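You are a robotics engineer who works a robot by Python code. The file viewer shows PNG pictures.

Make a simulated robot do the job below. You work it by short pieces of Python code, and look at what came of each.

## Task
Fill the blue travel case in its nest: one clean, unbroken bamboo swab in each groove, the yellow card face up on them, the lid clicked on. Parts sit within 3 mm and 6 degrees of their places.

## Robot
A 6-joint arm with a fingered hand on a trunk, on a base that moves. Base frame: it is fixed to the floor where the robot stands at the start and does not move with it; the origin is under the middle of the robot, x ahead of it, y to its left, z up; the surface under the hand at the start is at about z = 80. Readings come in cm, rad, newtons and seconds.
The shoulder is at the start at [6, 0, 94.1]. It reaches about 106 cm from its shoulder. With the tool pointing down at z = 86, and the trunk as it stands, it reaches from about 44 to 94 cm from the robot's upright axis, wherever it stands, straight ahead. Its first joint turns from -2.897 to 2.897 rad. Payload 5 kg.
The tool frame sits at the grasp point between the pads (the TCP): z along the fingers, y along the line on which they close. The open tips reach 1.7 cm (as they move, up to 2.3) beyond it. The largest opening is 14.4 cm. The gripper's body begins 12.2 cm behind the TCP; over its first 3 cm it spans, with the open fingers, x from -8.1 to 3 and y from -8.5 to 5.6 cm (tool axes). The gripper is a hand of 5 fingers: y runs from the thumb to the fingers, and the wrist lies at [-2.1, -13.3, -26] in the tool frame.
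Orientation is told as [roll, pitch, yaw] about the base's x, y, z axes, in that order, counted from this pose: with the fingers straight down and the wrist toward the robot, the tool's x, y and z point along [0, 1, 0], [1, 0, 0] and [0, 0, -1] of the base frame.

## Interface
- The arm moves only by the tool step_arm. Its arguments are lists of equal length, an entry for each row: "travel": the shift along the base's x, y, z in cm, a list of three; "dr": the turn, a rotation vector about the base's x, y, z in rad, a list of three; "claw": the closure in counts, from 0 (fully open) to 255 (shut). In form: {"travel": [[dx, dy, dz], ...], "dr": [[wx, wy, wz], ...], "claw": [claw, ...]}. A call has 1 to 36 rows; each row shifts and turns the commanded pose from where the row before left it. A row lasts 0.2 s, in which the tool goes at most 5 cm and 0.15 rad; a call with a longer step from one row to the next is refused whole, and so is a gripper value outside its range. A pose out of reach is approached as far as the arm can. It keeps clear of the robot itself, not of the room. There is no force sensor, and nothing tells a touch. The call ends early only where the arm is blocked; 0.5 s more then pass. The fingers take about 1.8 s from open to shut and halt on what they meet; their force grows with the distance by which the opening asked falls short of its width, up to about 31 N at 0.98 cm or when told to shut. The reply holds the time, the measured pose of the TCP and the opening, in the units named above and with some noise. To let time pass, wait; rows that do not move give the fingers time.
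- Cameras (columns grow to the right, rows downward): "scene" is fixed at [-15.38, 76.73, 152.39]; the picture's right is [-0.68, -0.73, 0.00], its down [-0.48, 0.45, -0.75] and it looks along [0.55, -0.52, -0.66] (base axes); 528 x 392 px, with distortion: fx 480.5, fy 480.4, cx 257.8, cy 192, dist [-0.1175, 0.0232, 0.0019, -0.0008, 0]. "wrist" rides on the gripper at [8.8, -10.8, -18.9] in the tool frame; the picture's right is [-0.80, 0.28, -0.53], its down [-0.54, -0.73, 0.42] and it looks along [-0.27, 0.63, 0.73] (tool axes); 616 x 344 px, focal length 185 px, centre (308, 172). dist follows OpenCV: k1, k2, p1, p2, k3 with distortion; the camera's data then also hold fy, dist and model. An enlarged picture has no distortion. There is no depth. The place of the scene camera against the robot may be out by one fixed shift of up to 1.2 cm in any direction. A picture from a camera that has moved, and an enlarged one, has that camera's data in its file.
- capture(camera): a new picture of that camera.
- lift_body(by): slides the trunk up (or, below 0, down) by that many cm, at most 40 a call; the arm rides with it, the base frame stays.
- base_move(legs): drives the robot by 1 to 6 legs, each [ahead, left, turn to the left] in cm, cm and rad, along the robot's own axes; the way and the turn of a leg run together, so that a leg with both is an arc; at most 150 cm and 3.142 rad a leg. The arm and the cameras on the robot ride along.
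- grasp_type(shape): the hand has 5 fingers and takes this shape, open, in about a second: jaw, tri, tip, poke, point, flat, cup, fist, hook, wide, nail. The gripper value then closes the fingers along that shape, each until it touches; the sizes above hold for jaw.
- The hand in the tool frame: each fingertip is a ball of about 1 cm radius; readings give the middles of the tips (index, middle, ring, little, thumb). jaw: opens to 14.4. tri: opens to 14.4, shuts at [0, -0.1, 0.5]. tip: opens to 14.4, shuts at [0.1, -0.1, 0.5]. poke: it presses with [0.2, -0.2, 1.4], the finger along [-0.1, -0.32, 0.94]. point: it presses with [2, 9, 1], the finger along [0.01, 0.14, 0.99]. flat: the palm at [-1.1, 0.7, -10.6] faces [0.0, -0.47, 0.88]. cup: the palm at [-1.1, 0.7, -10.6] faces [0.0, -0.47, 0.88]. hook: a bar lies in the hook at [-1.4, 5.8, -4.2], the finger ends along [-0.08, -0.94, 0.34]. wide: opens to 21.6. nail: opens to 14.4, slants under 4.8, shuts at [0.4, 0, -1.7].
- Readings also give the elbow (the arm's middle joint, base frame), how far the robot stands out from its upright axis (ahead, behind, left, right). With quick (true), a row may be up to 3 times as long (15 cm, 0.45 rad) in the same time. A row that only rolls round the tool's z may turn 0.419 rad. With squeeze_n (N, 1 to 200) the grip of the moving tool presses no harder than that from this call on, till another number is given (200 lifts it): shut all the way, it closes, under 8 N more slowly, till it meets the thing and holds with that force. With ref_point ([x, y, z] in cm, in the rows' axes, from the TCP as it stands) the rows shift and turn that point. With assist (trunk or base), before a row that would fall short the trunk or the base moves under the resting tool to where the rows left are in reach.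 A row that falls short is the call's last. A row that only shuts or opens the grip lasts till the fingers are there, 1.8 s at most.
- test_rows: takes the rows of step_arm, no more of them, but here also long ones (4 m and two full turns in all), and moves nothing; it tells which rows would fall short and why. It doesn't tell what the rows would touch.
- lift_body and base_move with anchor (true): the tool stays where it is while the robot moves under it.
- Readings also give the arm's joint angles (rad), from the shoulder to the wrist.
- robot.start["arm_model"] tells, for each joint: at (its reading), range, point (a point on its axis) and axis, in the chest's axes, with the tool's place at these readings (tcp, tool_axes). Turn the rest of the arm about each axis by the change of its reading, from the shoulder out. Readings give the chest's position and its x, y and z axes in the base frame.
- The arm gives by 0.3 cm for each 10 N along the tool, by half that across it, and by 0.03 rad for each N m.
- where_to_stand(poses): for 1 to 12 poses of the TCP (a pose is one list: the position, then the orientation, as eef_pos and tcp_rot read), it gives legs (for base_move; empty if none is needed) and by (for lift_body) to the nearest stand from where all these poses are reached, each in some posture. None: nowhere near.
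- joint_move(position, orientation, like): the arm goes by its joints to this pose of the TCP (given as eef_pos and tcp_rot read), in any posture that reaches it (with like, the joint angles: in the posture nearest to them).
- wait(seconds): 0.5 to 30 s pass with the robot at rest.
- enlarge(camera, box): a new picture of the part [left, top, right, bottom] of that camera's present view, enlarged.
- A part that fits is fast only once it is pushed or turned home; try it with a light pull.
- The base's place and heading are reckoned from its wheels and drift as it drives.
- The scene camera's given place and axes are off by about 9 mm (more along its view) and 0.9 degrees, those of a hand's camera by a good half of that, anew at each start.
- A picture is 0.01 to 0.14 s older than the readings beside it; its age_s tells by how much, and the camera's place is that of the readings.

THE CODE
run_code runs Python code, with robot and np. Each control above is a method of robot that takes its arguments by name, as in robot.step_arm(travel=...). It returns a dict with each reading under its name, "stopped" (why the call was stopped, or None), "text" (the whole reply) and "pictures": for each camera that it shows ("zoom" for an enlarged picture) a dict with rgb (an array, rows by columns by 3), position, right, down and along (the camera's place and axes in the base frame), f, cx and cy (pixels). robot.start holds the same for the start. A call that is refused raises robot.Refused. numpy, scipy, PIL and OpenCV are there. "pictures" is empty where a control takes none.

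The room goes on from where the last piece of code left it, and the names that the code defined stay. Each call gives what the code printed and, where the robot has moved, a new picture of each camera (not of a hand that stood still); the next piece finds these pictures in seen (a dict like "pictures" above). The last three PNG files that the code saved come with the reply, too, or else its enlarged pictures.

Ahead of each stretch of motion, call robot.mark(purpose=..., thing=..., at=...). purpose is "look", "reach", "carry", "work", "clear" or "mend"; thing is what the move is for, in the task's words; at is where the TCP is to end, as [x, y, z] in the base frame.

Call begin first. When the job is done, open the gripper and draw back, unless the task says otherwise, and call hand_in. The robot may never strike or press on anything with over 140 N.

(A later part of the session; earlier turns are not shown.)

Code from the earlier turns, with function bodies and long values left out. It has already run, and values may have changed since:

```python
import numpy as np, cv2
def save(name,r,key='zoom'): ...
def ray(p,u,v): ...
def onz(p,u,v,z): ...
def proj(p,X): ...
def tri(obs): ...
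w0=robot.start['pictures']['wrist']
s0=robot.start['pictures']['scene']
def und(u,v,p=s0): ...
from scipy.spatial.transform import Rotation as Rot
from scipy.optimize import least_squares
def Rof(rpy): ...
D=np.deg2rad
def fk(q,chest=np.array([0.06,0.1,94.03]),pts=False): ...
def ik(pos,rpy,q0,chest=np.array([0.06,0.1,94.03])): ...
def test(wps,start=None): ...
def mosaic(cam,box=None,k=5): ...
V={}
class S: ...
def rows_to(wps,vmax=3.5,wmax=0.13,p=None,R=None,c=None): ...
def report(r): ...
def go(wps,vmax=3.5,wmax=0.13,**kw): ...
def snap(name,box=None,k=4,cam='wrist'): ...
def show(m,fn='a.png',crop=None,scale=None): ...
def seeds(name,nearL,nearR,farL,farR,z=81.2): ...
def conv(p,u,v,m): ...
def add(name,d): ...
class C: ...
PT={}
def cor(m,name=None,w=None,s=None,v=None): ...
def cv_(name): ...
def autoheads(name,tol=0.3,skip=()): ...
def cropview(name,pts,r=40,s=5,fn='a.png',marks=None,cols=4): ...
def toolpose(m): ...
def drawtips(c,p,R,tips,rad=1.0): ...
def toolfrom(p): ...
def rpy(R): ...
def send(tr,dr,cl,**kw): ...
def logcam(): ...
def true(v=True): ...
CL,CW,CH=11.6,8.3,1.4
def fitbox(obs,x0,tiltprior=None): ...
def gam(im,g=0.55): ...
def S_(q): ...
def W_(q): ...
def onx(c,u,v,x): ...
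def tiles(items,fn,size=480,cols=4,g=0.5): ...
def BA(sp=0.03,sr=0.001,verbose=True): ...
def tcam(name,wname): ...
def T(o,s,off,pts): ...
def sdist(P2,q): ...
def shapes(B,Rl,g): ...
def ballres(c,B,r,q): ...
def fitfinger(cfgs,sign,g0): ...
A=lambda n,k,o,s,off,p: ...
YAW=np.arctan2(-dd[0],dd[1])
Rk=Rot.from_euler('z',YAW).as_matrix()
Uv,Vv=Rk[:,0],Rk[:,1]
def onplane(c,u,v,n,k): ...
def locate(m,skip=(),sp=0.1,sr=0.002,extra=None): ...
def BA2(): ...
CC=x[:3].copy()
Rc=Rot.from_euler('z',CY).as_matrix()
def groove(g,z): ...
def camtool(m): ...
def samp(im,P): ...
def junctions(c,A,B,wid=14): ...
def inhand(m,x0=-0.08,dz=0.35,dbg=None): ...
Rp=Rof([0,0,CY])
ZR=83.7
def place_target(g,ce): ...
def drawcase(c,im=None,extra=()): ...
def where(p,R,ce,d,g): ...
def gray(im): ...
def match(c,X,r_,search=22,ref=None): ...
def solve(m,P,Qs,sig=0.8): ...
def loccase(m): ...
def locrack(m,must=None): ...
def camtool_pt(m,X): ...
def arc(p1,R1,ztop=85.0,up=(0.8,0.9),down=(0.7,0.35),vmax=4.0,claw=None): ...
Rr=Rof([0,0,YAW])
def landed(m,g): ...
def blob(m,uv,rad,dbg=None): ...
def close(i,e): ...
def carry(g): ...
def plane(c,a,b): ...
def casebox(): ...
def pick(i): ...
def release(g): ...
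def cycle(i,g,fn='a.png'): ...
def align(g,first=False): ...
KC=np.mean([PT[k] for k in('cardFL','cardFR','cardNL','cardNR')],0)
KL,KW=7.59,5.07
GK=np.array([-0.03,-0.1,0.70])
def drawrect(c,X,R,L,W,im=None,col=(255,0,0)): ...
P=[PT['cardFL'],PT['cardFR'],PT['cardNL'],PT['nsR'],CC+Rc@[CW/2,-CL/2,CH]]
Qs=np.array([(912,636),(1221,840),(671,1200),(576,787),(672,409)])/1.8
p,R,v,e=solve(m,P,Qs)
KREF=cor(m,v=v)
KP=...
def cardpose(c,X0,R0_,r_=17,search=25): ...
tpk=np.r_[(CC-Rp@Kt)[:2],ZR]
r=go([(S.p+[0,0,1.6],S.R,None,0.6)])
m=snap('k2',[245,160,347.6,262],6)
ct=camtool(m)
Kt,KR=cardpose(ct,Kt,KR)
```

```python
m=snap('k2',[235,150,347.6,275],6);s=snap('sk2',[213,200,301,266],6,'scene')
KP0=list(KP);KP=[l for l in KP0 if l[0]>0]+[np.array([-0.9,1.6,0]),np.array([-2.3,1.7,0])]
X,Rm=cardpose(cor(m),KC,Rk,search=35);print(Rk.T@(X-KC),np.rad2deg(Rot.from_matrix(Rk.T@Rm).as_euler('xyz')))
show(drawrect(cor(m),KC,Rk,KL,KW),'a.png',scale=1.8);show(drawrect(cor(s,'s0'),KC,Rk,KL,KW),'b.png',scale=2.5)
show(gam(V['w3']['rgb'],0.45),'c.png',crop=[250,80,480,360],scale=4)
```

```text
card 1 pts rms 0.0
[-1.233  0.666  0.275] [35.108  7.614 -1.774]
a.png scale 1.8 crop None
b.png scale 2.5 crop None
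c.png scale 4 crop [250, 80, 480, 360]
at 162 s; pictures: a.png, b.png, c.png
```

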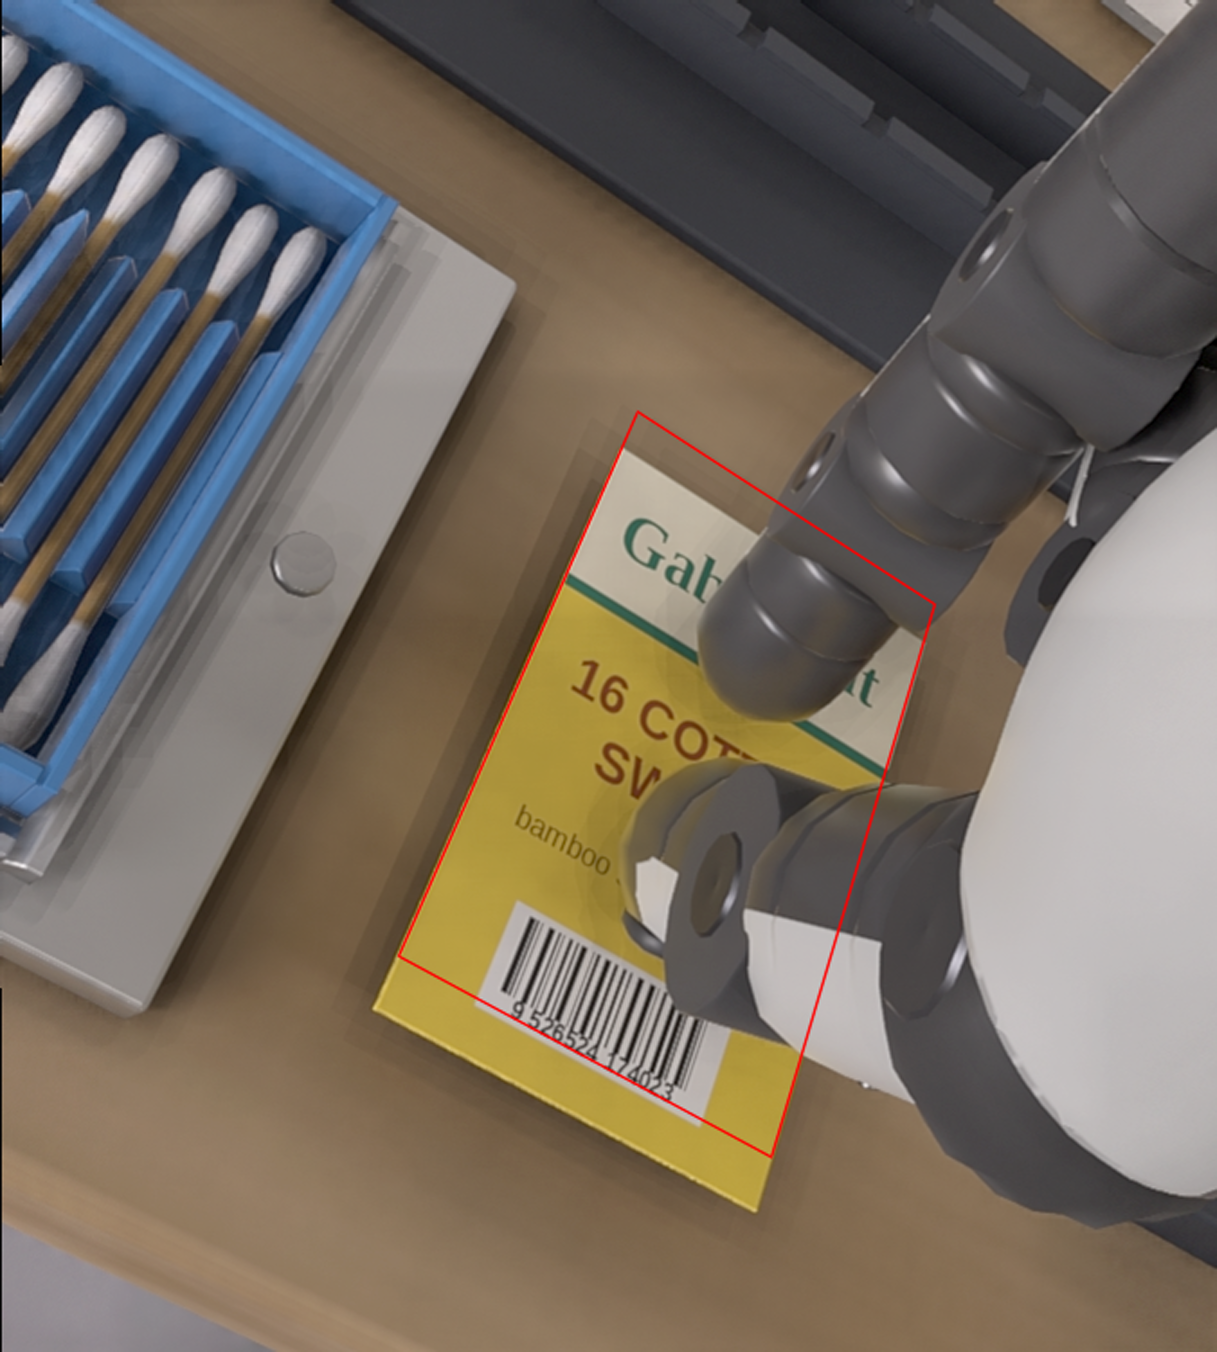

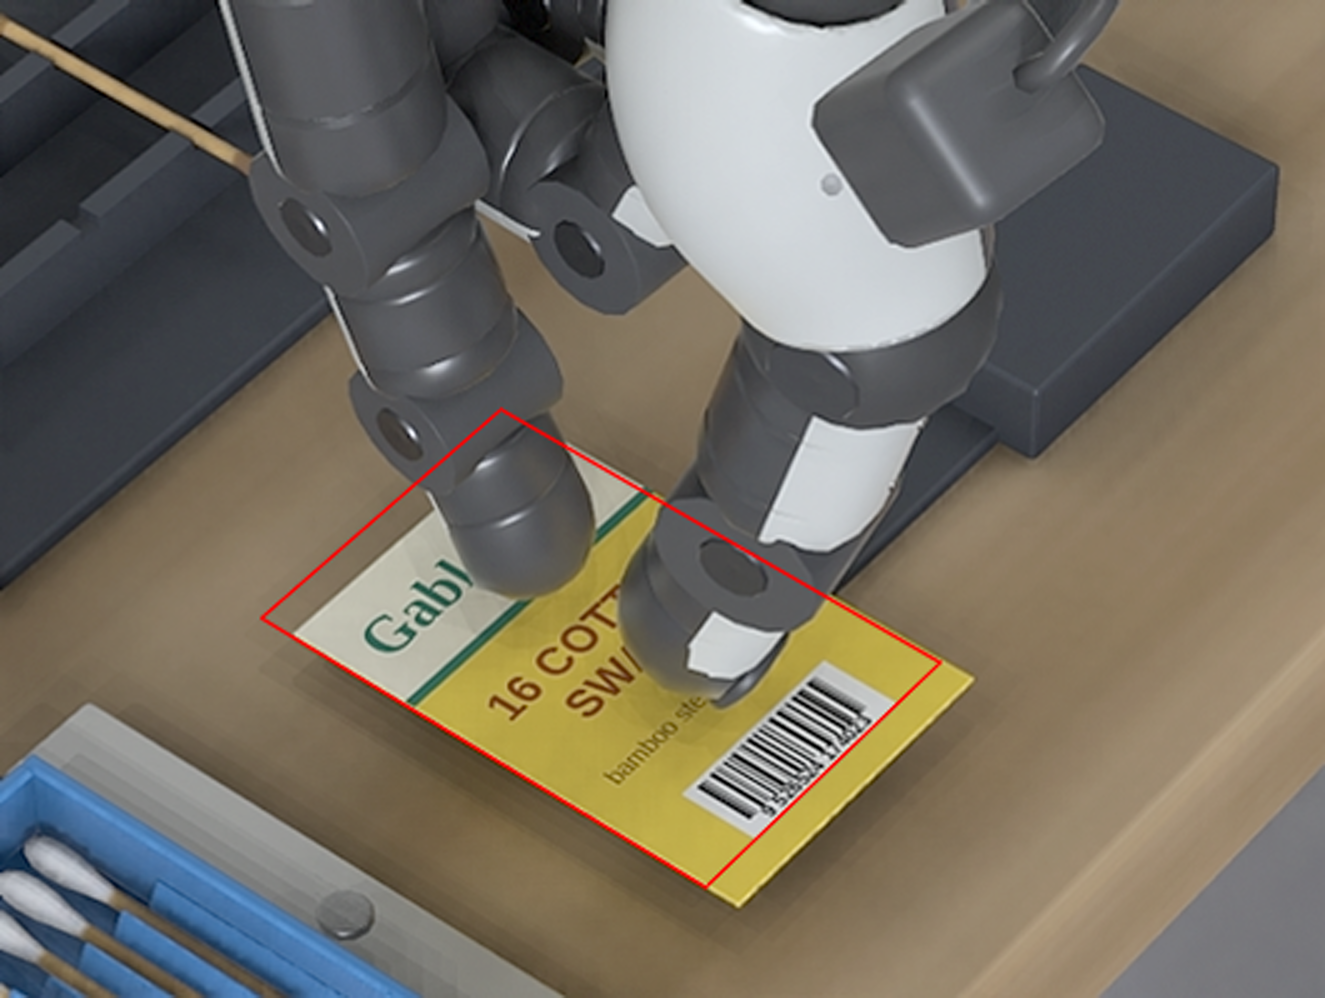

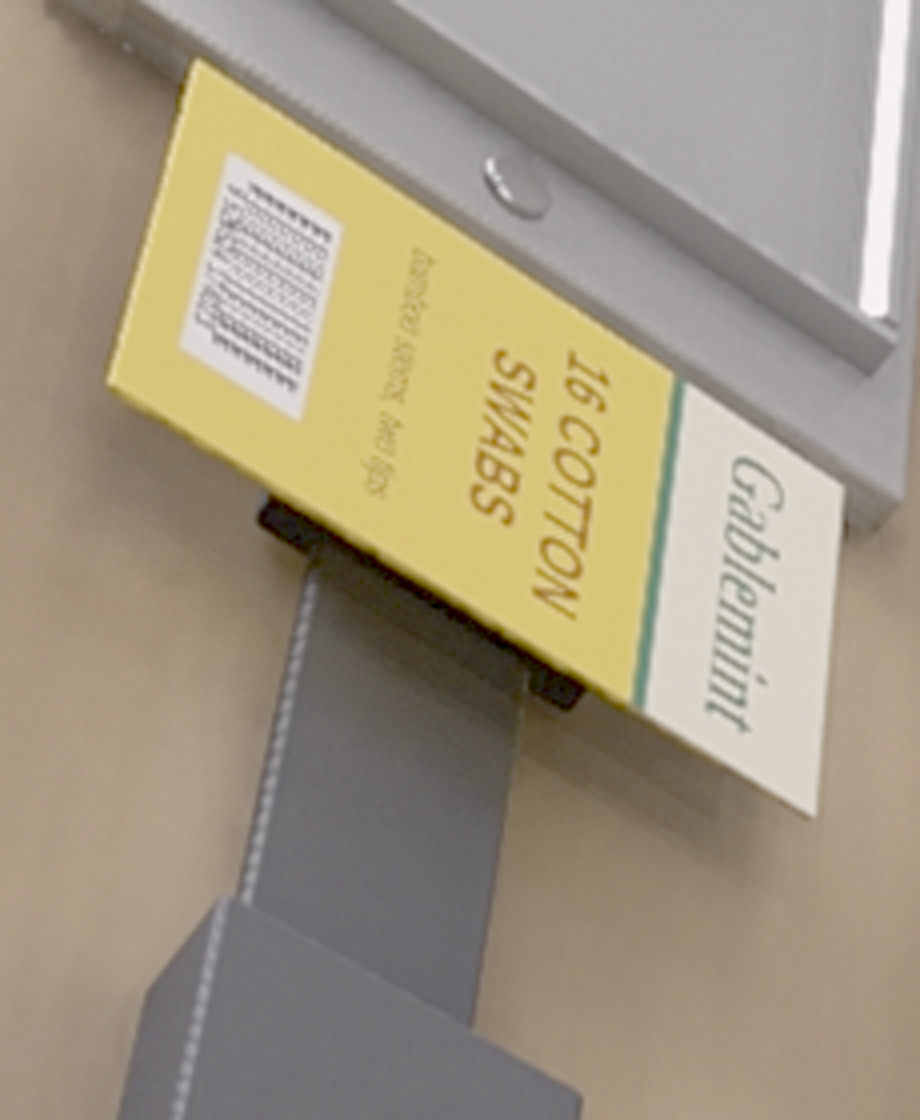

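```python
w3c=cv_('w3');print('pedestal foot',Rk.T@(onz(w3c,250+258/4,80+524/4,80.08)-KC),Rk.T@(onz(w3c,250+570/4,80+711/4,80.08)-KC))
sk=cor(V['sk2'],'s0');Kq=[onz(sk,*(np.array(q)/2.5),81.5) for q in[(293,636),(738,908),(974,679)]]
print([Rk.T@(k-KC) for k in Kq])
K2=(Kq[0]+Kq[2])/2;print(Rk.T@(K2-KC))
robot.mark(purpose='mend',thing='yellow card',at=[round(float(a),2) for a in K2+[0,0,0.45]])
go([(S.p+[-0.3,0.1,1.2],S.R,None,0.7)])
r=robot.grasp_type(shape='tri');S.last=r;S.claw=0;print(r['width'],r['fingertips'])
Rk2=Rot.from_rotvec(Vv*D(-1.0)).as_matrix()@Rr
GK=np.array([-0.2,-0.15,0.42]);tp=K2-[0,0,0.02]-Rk2@GK
r=go([(tp+[-0.03,-0.08,1.9],Rk2,92,0.3),(tp+[-0.03,-0.08,0],Rk2,92,0.6)]);print(r['fingertips'])
m=snap('k3',[215,125,345,275],6);KP=KP0
X,Rm=cardpose(cor(m),K2,Rk);print(Rk.T@(X-KC),np.rad2deg(Rot.from_matrix(Rk.T@Rm).as_euler('xyz')))
p,R=toolfrom(m);print('card in tool',R.T@(X-p),'card normal in tool',R.T@Rm[:,2])
show(drawrect(cor(m),X,Rm,KL,KW,im=drawtips(cor(m),p,R,m['tips'][[0,1,4]],1.0)),'a.png',scale=1.6)
```

```text
pedestal foot [-1.713 -1.166 -1.414] [ 1.795 -1.131 -1.414]
[array([3.249, 2.521, 0.006]), array([-4.339,  2.554,  0.006]), array([-4.324, -2.576,  0.006])]
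[-0.538 -0.028  0.006]
t 162.5 pos [33.02, 30.95, 85.07] rot [-0.002, -0.002, 0.145] w 0.02 cmd [33.021 30.842 84.964] stopped None
13.31 [[1.05, 7.76, 0.62], [-1.25, 7.1, 0.62], [-3.51, -1.01, -8.0], [-5.22, -1.07, -8.86], [-0.05, -8.09, 0.46]]
t 166.0 pos [32.91, 30.96, 81.96] rot [-0.001, -0.019, 0.143] w 9.33 cmd [32.861 30.813 81.903] stopped None
[[1.17, 5.47, 0.58], [-1.18, 5.62, 0.51], [-3.56, -0.94, -7.96], [-5.12, -1.18, -8.66], [0.02, -5.88, 0.54]]
  card 11 pts rms 0.03
[-0.466 -0.067 -0.108] [ 0.    -0.033 -0.216]
card in tool [-0.245 -0.058  0.481] card normal in tool [-0.001  0.019 -1.   ]
a.png scale 1.6 crop None
at 166 s; pictures: scene, wrist, a.png
```

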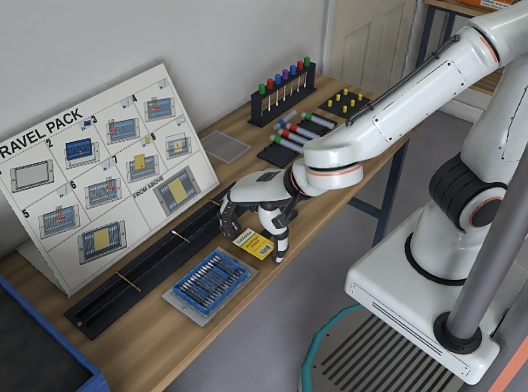

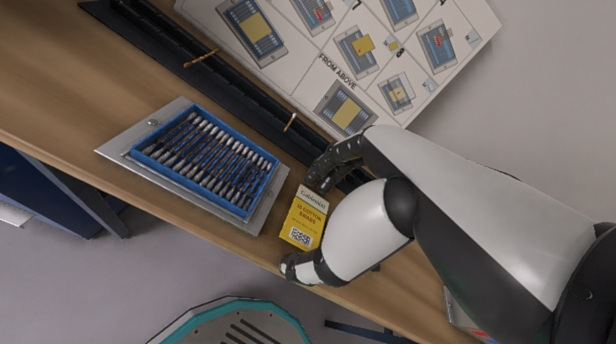

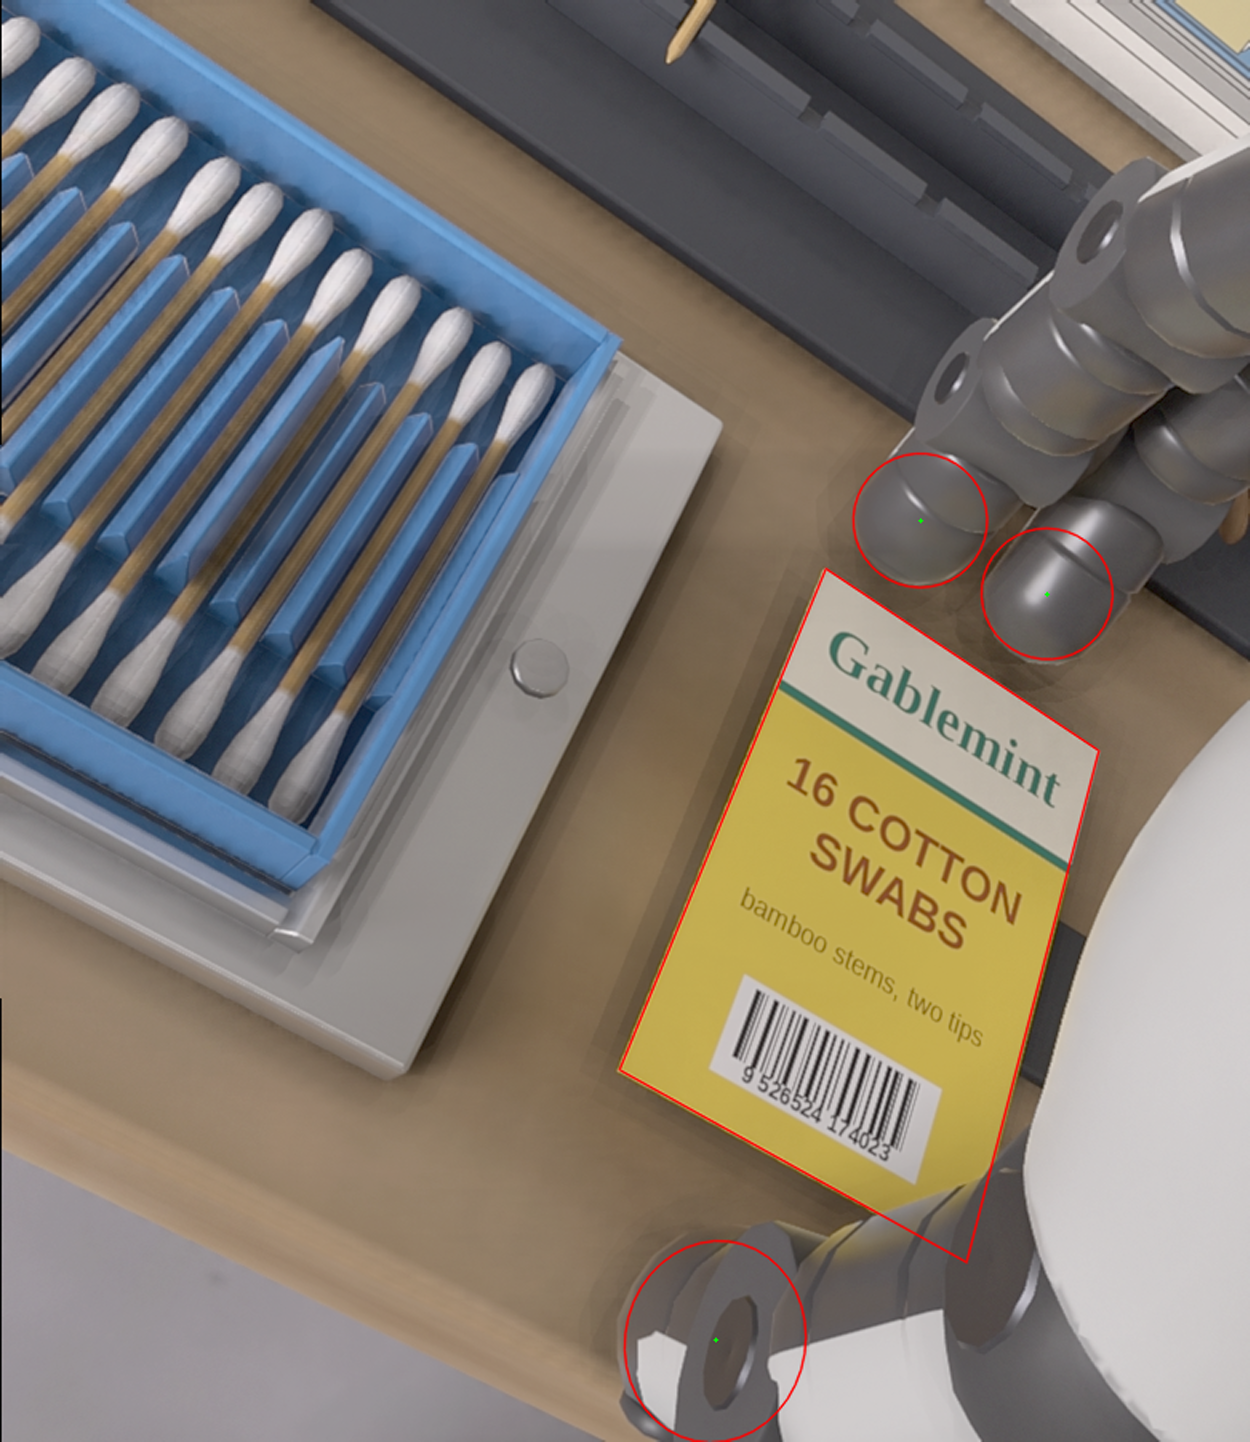

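```python
Kt=R.T@(X-p);KR=R.T@Rm
def kstate(nm):
    global Kt,KR
    m=snap(nm,[245,160,347.6,262],6);ct=camtool(m);Kt,KR=cardpose(ct,Kt,KR,search=35)
    tp=m['tips'];n=KR[:,2]
    print('  card in tool',Kt,'rpy',np.rad2deg(Rot.from_matrix(Rk.T@S.R@KR).as_euler('xyz')),'ball centres above card',[(round(float((tp[j]-Kt)@n),2)) for j in(0,1,4)],tp[[0,1,4]].tolist());return m,ct
r=send([[0,0,0]]*3,[[0,0,0]]*3,[104,114,143],squeeze_n=2)
m,ct=kstate('k4')
assert r['width']>6.8
r=go([(S.p+[0,0,0.4],S.R,None,0.2)])
m,ct=kstate('k5')
show(drawrect(ct,Kt,KR,KL,KW),'a.png',scale=1.5)
```

```text
t 168.5 pos [32.95, 30.96, 81.92] rot [0.001, -0.019, 0.143] w 7.35 cmd [32.861 30.813 81.903] stopped None
  card 11 pts rms 0.03
  card in tool [-0.241 -0.154  0.385] rpy [ 0.77   0.364 -0.283] ball centres above card [-0.14, -0.1, -0.2] [[1.2, 4.56, 0.62], [-1.22, 4.6, 0.61], [0.0, -4.96, 0.47]]
t 169.2 pos [32.86, 30.87, 82.36] rot [0.001, -0.019, 0.143] w 7.25 cmd [32.861 30.813 82.303] stopped None
  card 11 pts rms 0.03
  card in tool [-0.239 -0.175  0.371] rpy [ 1.279  0.649 -0.267] ball centres above card [-0.15, -0.08, -0.24] [[1.2, 4.56, 0.62], [-1.22, 4.6, 0.61], [0.0, -4.96, 0.47]]
a.png scale 1.5 crop None
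at 169 s; pictures: scene, wrist, a.png
```

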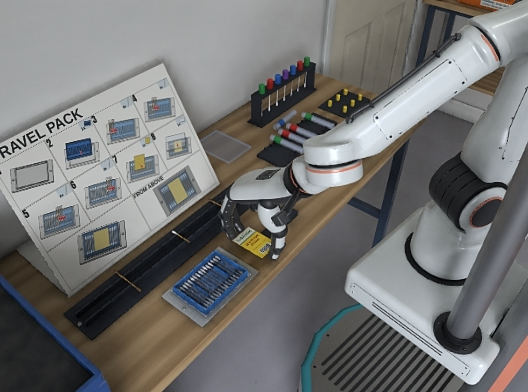

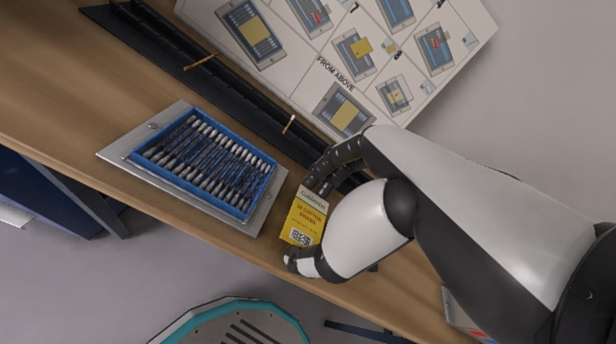

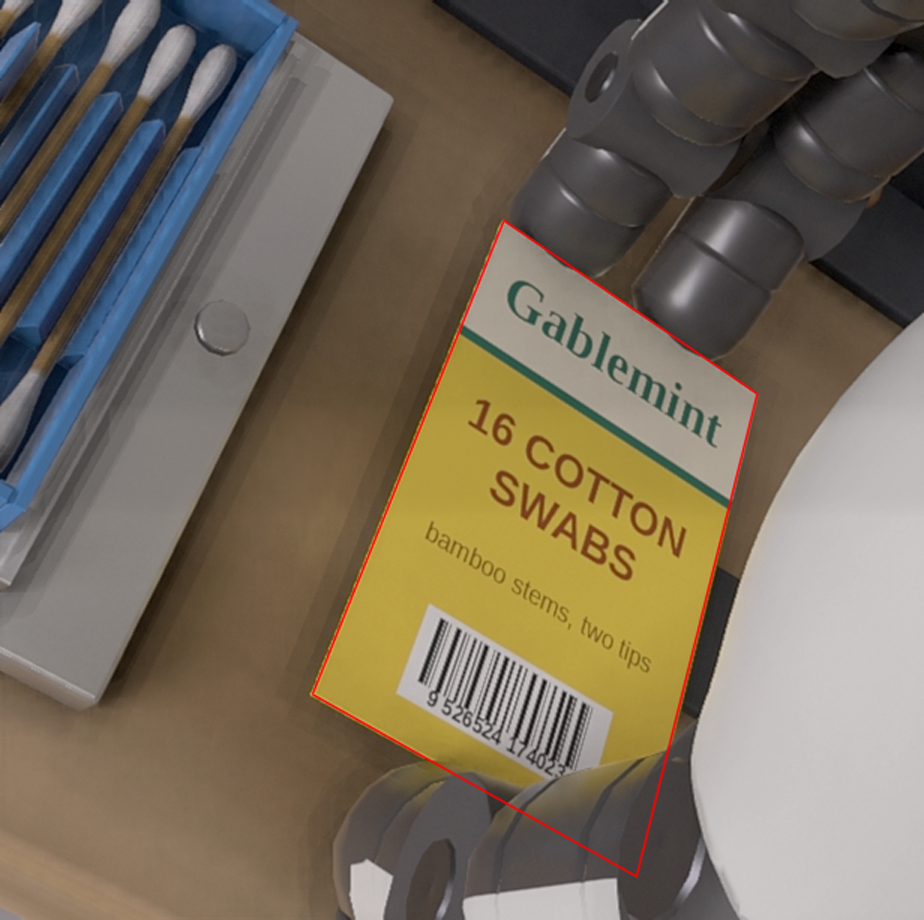

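```python
Rt=Rc@KR.T;Rt=Rot.from_rotvec(0.5*Rot.from_matrix(Rt@S.R.T).as_rotvec()*[1,1,2]).as_matrix()@S.R
tpk=np.r_[(CC-Rt@Kt)[:2],83.6];print(tpk,np.rad2deg(rpy(Rt)))
robot.mark(purpose='carry',thing='yellow card',at=[round(float(a),2) for a in tpk])
r=send(*arc(tpk-[0.11,0.05,0],Rt,ztop=84.5,up=(0.7,0.8),down=(0.4,0.2),vmax=3.5))
def kalign(nm):
    m,ct=kstate(nm);m2=snap(nm+'b',casebox(),6);p,R,v=loccase(m2)
    X=Rc.T@(p+R@Kt-CC);a=np.rad2deg(Rot.from_matrix(Rc.T@R@KR).as_euler('xyz'));print('card vs case',X,a);return m2,v,X,a
m2,v,X,a=kalign('k6');show(drawcase(cor(m2,v=v)),'a.png',scale=1.8)
```

```text
[31.694 43.372 83.6  ] [-0.641 -1.322  8.57 ]
t 171.6 pos [31.53, 43.61, 83.58] rot [-0.005, -0.019, 0.148] w 7.24 cmd [31.584 43.322 83.6  ] stopped None
  card 11 pts rms 0.04
  card in tool [-0.236 -0.181  0.353] rpy [0.689 0.36  0.167] ball centres above card [-0.09, -0.09, -0.26] [[1.04, 4.51, 0.55], [-1.22, 4.6, 0.61], [0.0, -4.96, 0.47]]
  loccase ['ns:0.87', 'a:0.98', 'b:0.96', 'cfl:0.92', 'rim:0.89'] rms 0.53 tcp [31.576 43.543 83.559] -cmd [-0.008  0.221 -0.041]
card vs case [-0.1    0.191  2.497] [0.938 0.637 0.098]
a.png scale 1.8 crop None
at 172 s; pictures: scene, wrist, a.png
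```

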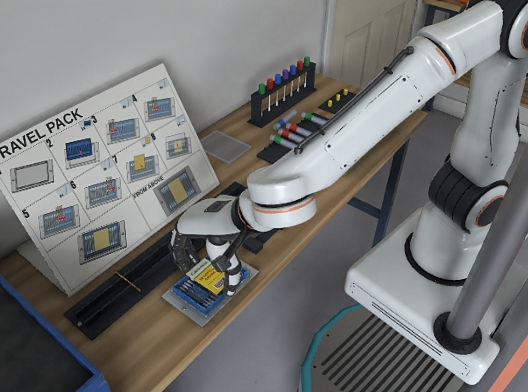

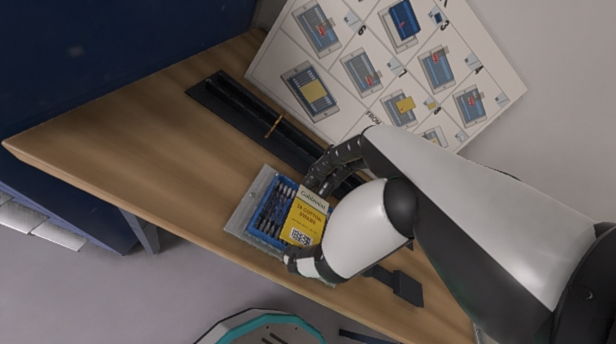

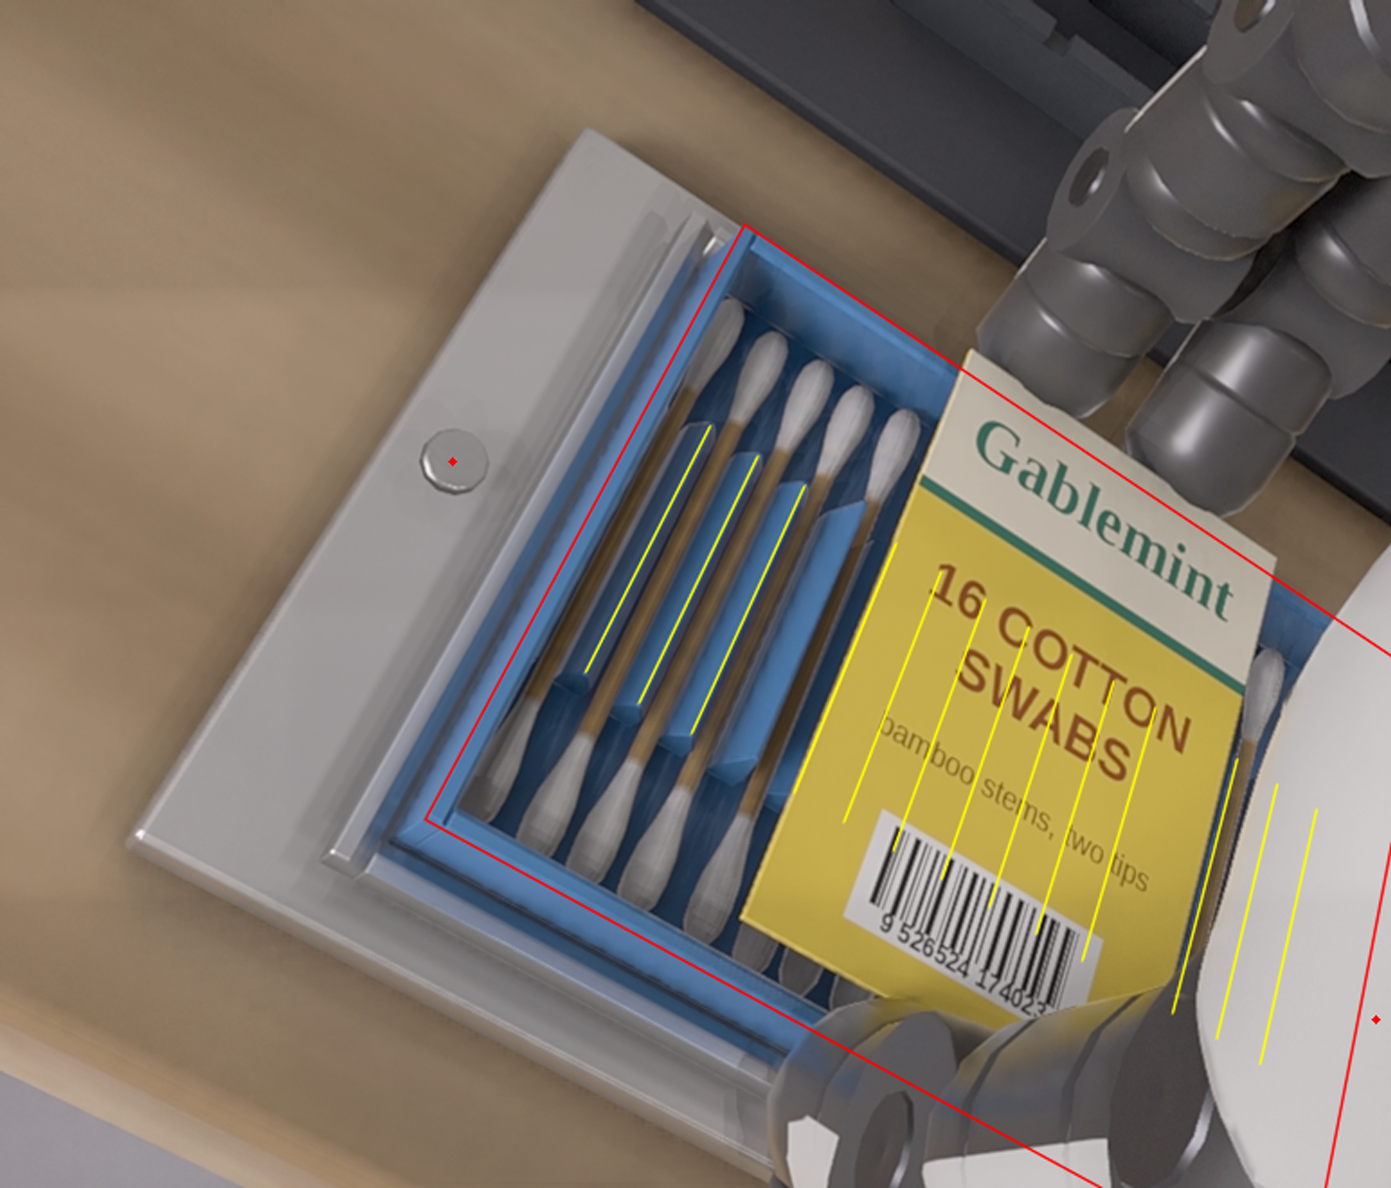

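```python
r=go([(S.p+Rc@[0.075,-0.19,0],S.R,None)])
m2,v,X,a=kalign('k7')
```

```text
t 172.3 pos [31.69, 43.28, 83.52] rot [-0.014, -0.022, 0.151] w 7.24 cmd [31.686 43.145 83.6  ] stopped None
  card 11 pts rms 0.02
  card in tool [-0.237 -0.178  0.356] rpy [0.669 0.391 0.152] ball centres above card [-0.08, -0.09, -0.26] [[1.04, 4.51, 0.55], [-1.22, 4.6, 0.61], [0.0, -4.96, 0.47]]
  loccase ['ns:0.86', 'a:0.98', 'b:0.96', 'cfl:0.91', 'rim:0.87'] rms 0.48 tcp [31.714 43.339 83.586] -cmd [ 0.028  0.194 -0.014]
card vs case [ 0.011 -0.035  2.522] [0.611 0.405 0.105]
at 172 s; pictures: scene, wrist, 701_zoom.png, 702_zoom.png, 703_zoom.png
```

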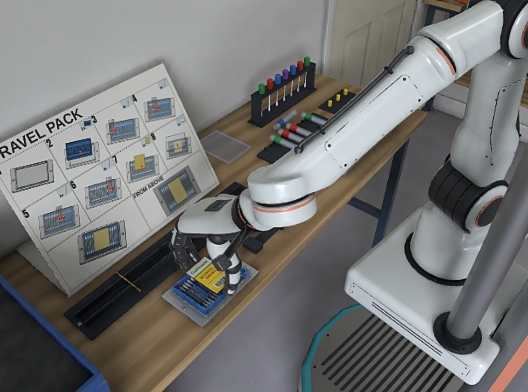

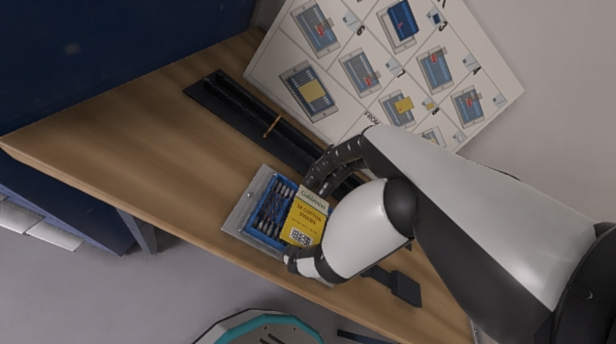

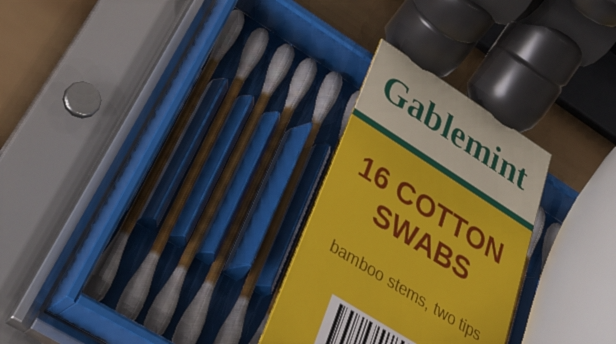

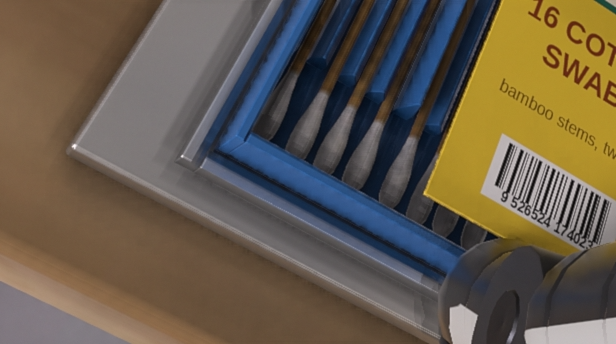

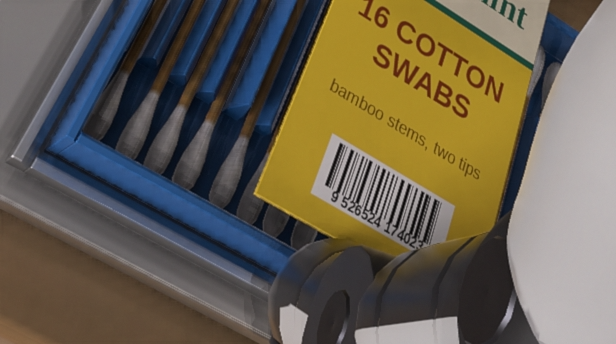

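```python
robot.mark(purpose='clear',thing='yellow card',at=[round(float(a),2) for a in S.p])
r=send([[0,0,0]],[[0,0,0]],[88])
m=snap('k8',casebox(),6);p,R,v=loccase(m);c8=cor(m,v=v)
show(gam(m['rgb'],0.7),'a.png',scale=2)
X,Rm=cardpose(c8,CC+[0,0,0.87],Rc,search=35);print('card vs case',Rc.T@(X-CC),np.rad2deg(Rot.from_matrix(Rc.T@Rm).as_euler('xyz')))
```

```text
t 173.7 pos [31.69, 43.28, 83.52] rot [-0.014, -0.024, 0.15] w 9.62 cmd [31.686 43.145 83.6  ] stopped None
  loccase ['ns:0.87', 'a:0.98', 'b:0.96', 'cfl:0.91', 'rim:0.89'] rms 0.47 tcp [31.707 43.344 83.58 ] -cmd [ 0.021  0.199 -0.02 ]
a.png scale 2 crop None
  card 11 pts rms 0.02
card vs case [ 0.064 -0.062  0.762] [ 0.095  0.034 -0.212]
at 174 s; pictures: scene, wrist, a.png
```

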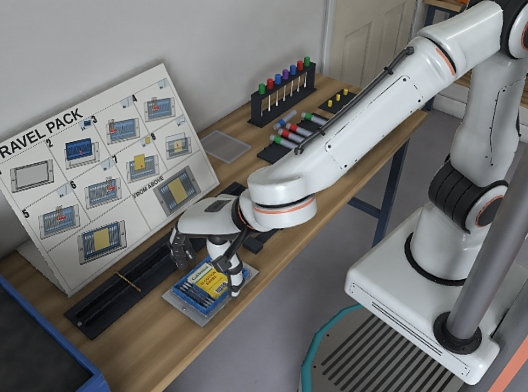

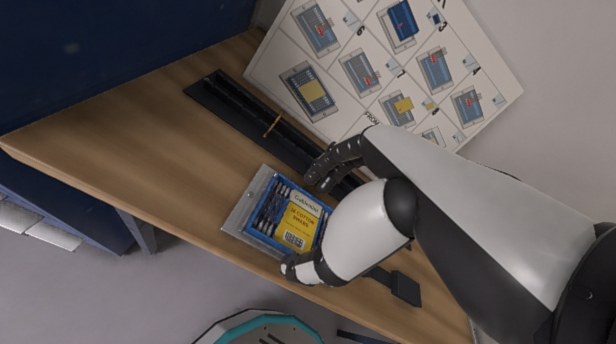

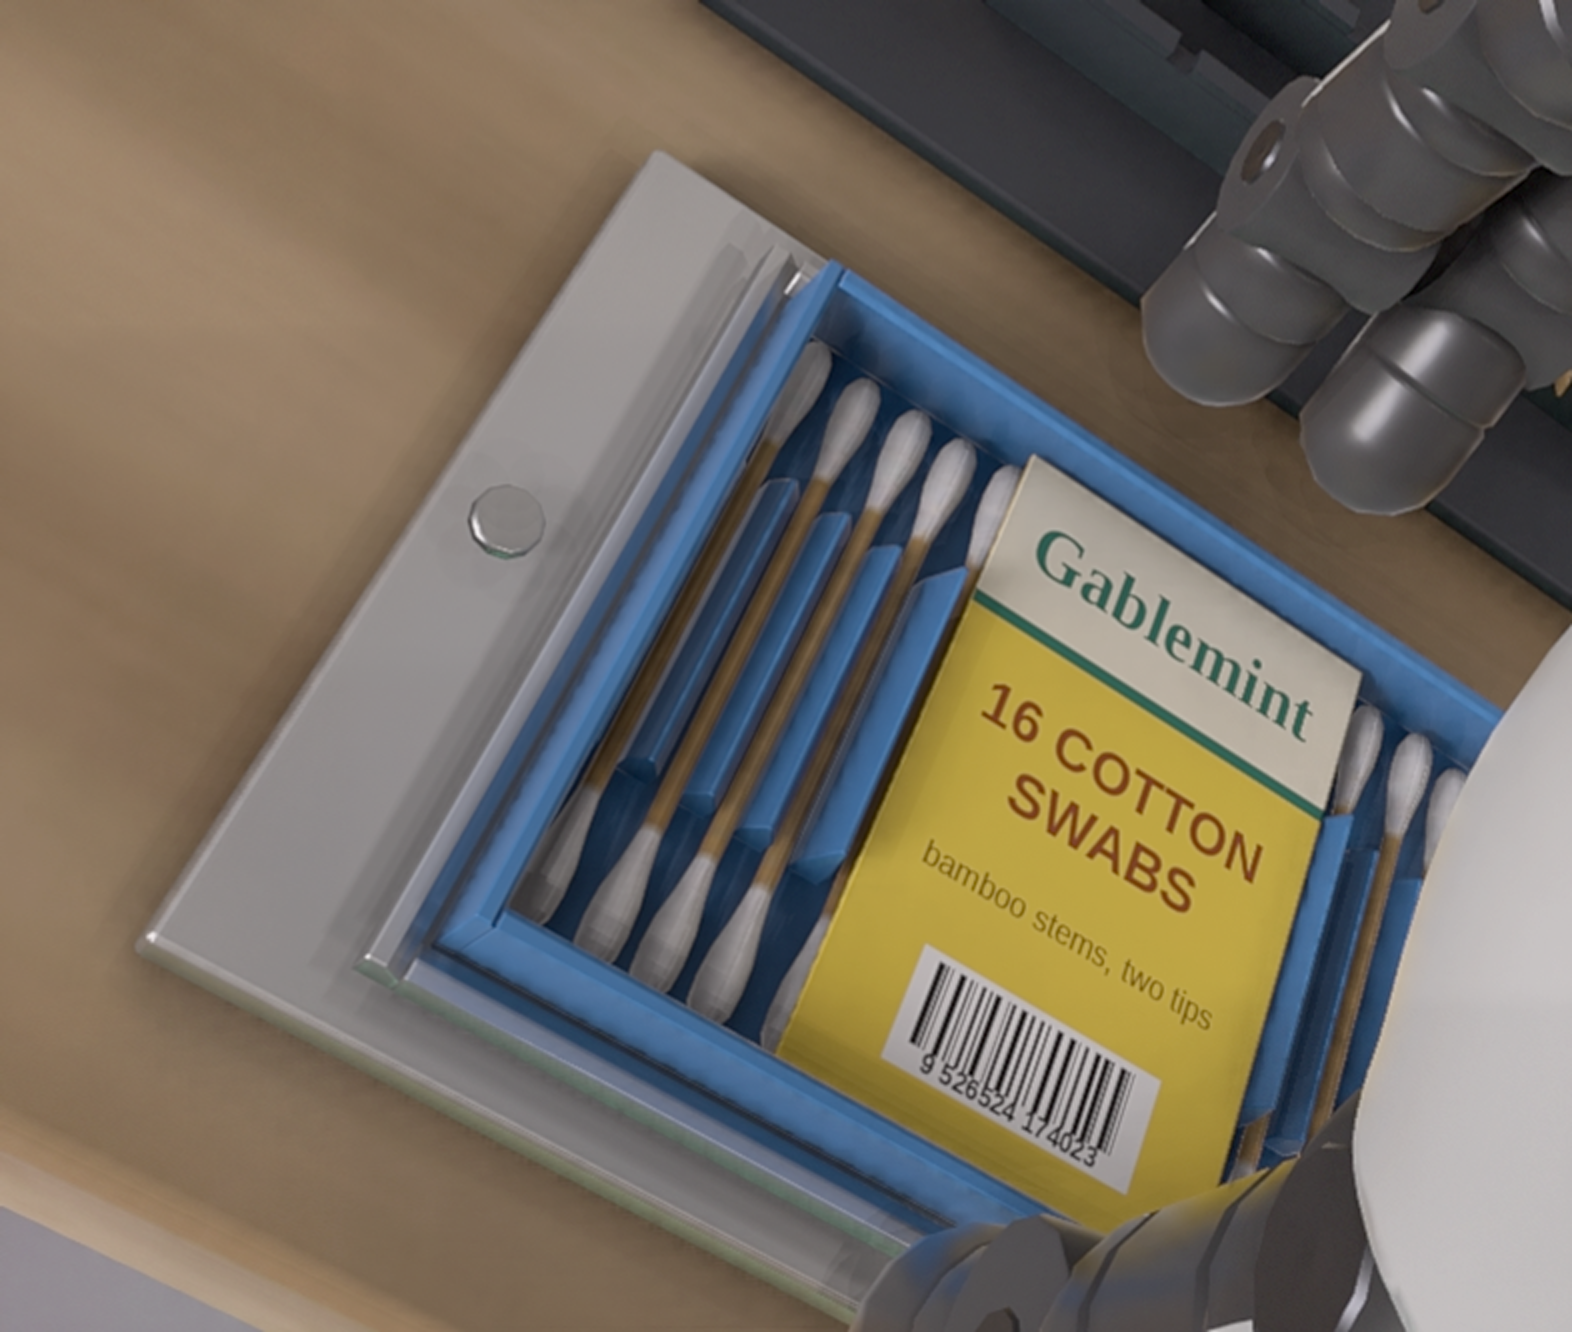

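```python
s0c=cv_('s0');w0c=cv_('w0')
print('stand base',[Rk.T@onz(s0c,*q,80.4) for q in[(1226,86),(1309,120)]])
print('holder',[Rk.T@onz(s0c,*q,80.6) for q in[(1281,288),(1435,357),(1385,212)]])
print('wall foot',[Rk.T@onz(w0c,*q,80.08) for q in[(1295,98),(1670,275)]])
print('poster corner',Rk.T@onz(w0c,1097,417,80.1),Rk.T@tri([(cor(s0,'s0'),*und(163,62)),(cor(w0,'w0'),293,109)])[0])
print('stand top',[Rk.T@onplane(cor(s0),*und(*q),Uv,71) for q in[(251,96),(262,85)]])
sl=snap('sl',[180,113,268,179],6,'scene');show(gam(sl['rgb'],0.8),'a.png',crop=[80,60,480,340],scale=4)
show(gam(V['w0']['rgb'],0.7),'b.png',crop=[1250,150,1530,480],scale=4)
cur=list(S.p)+list(rpy(S.R));LC=np.mean([PT[k] for k in('lidFL','lidFR','lidNL','lidNR')],0);print(LC)
test([[36,34,87,0,0,D(25)],[50,14,88,0,0,D(75)],list(LC+[0,0,5])+[0,0,YAW+np.pi/2],list(LC+[0,0,0.7])+[0,0,YAW+np.pi/2]],cur)
```

```text
stand base [array([67.652, -9.68 , 80.4  ]), array([62.949, -9.858, 80.4  ])]
holder [array([55.834,  1.143, 80.6  ]), array([48.062,  0.884, 80.6  ]), array([55.772, -6.011, 80.6  ])]
wall foot [array([74.556, 12.727, 80.08 ]), array([ 74.925, -14.091,  80.08 ])]
poster corner [55.742 15.162 80.1  ] [ 70.451  15.368 106.752]
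stand top [array([ 71.   , -15.284,  84.739]), array([ 71.   , -20.288,  86.136])]
a.png scale 4 crop [80, 60, 480, 340]
b.png scale 4 crop [1250, 150, 1530, 480]
[64.036 12.776 80.854]
every row is in reach
fingertips at the last pose, as now bent (base frame): [[62.0, 18.4, 81.0], [64.4, 18.7, 81.0], [67.6, 12.4, 89.5], [69.3, 12.5, 90.5], [64.8, 7.2, 81.1]]
at 174 s; pictures: scene, wrist, a.png, b.png
```

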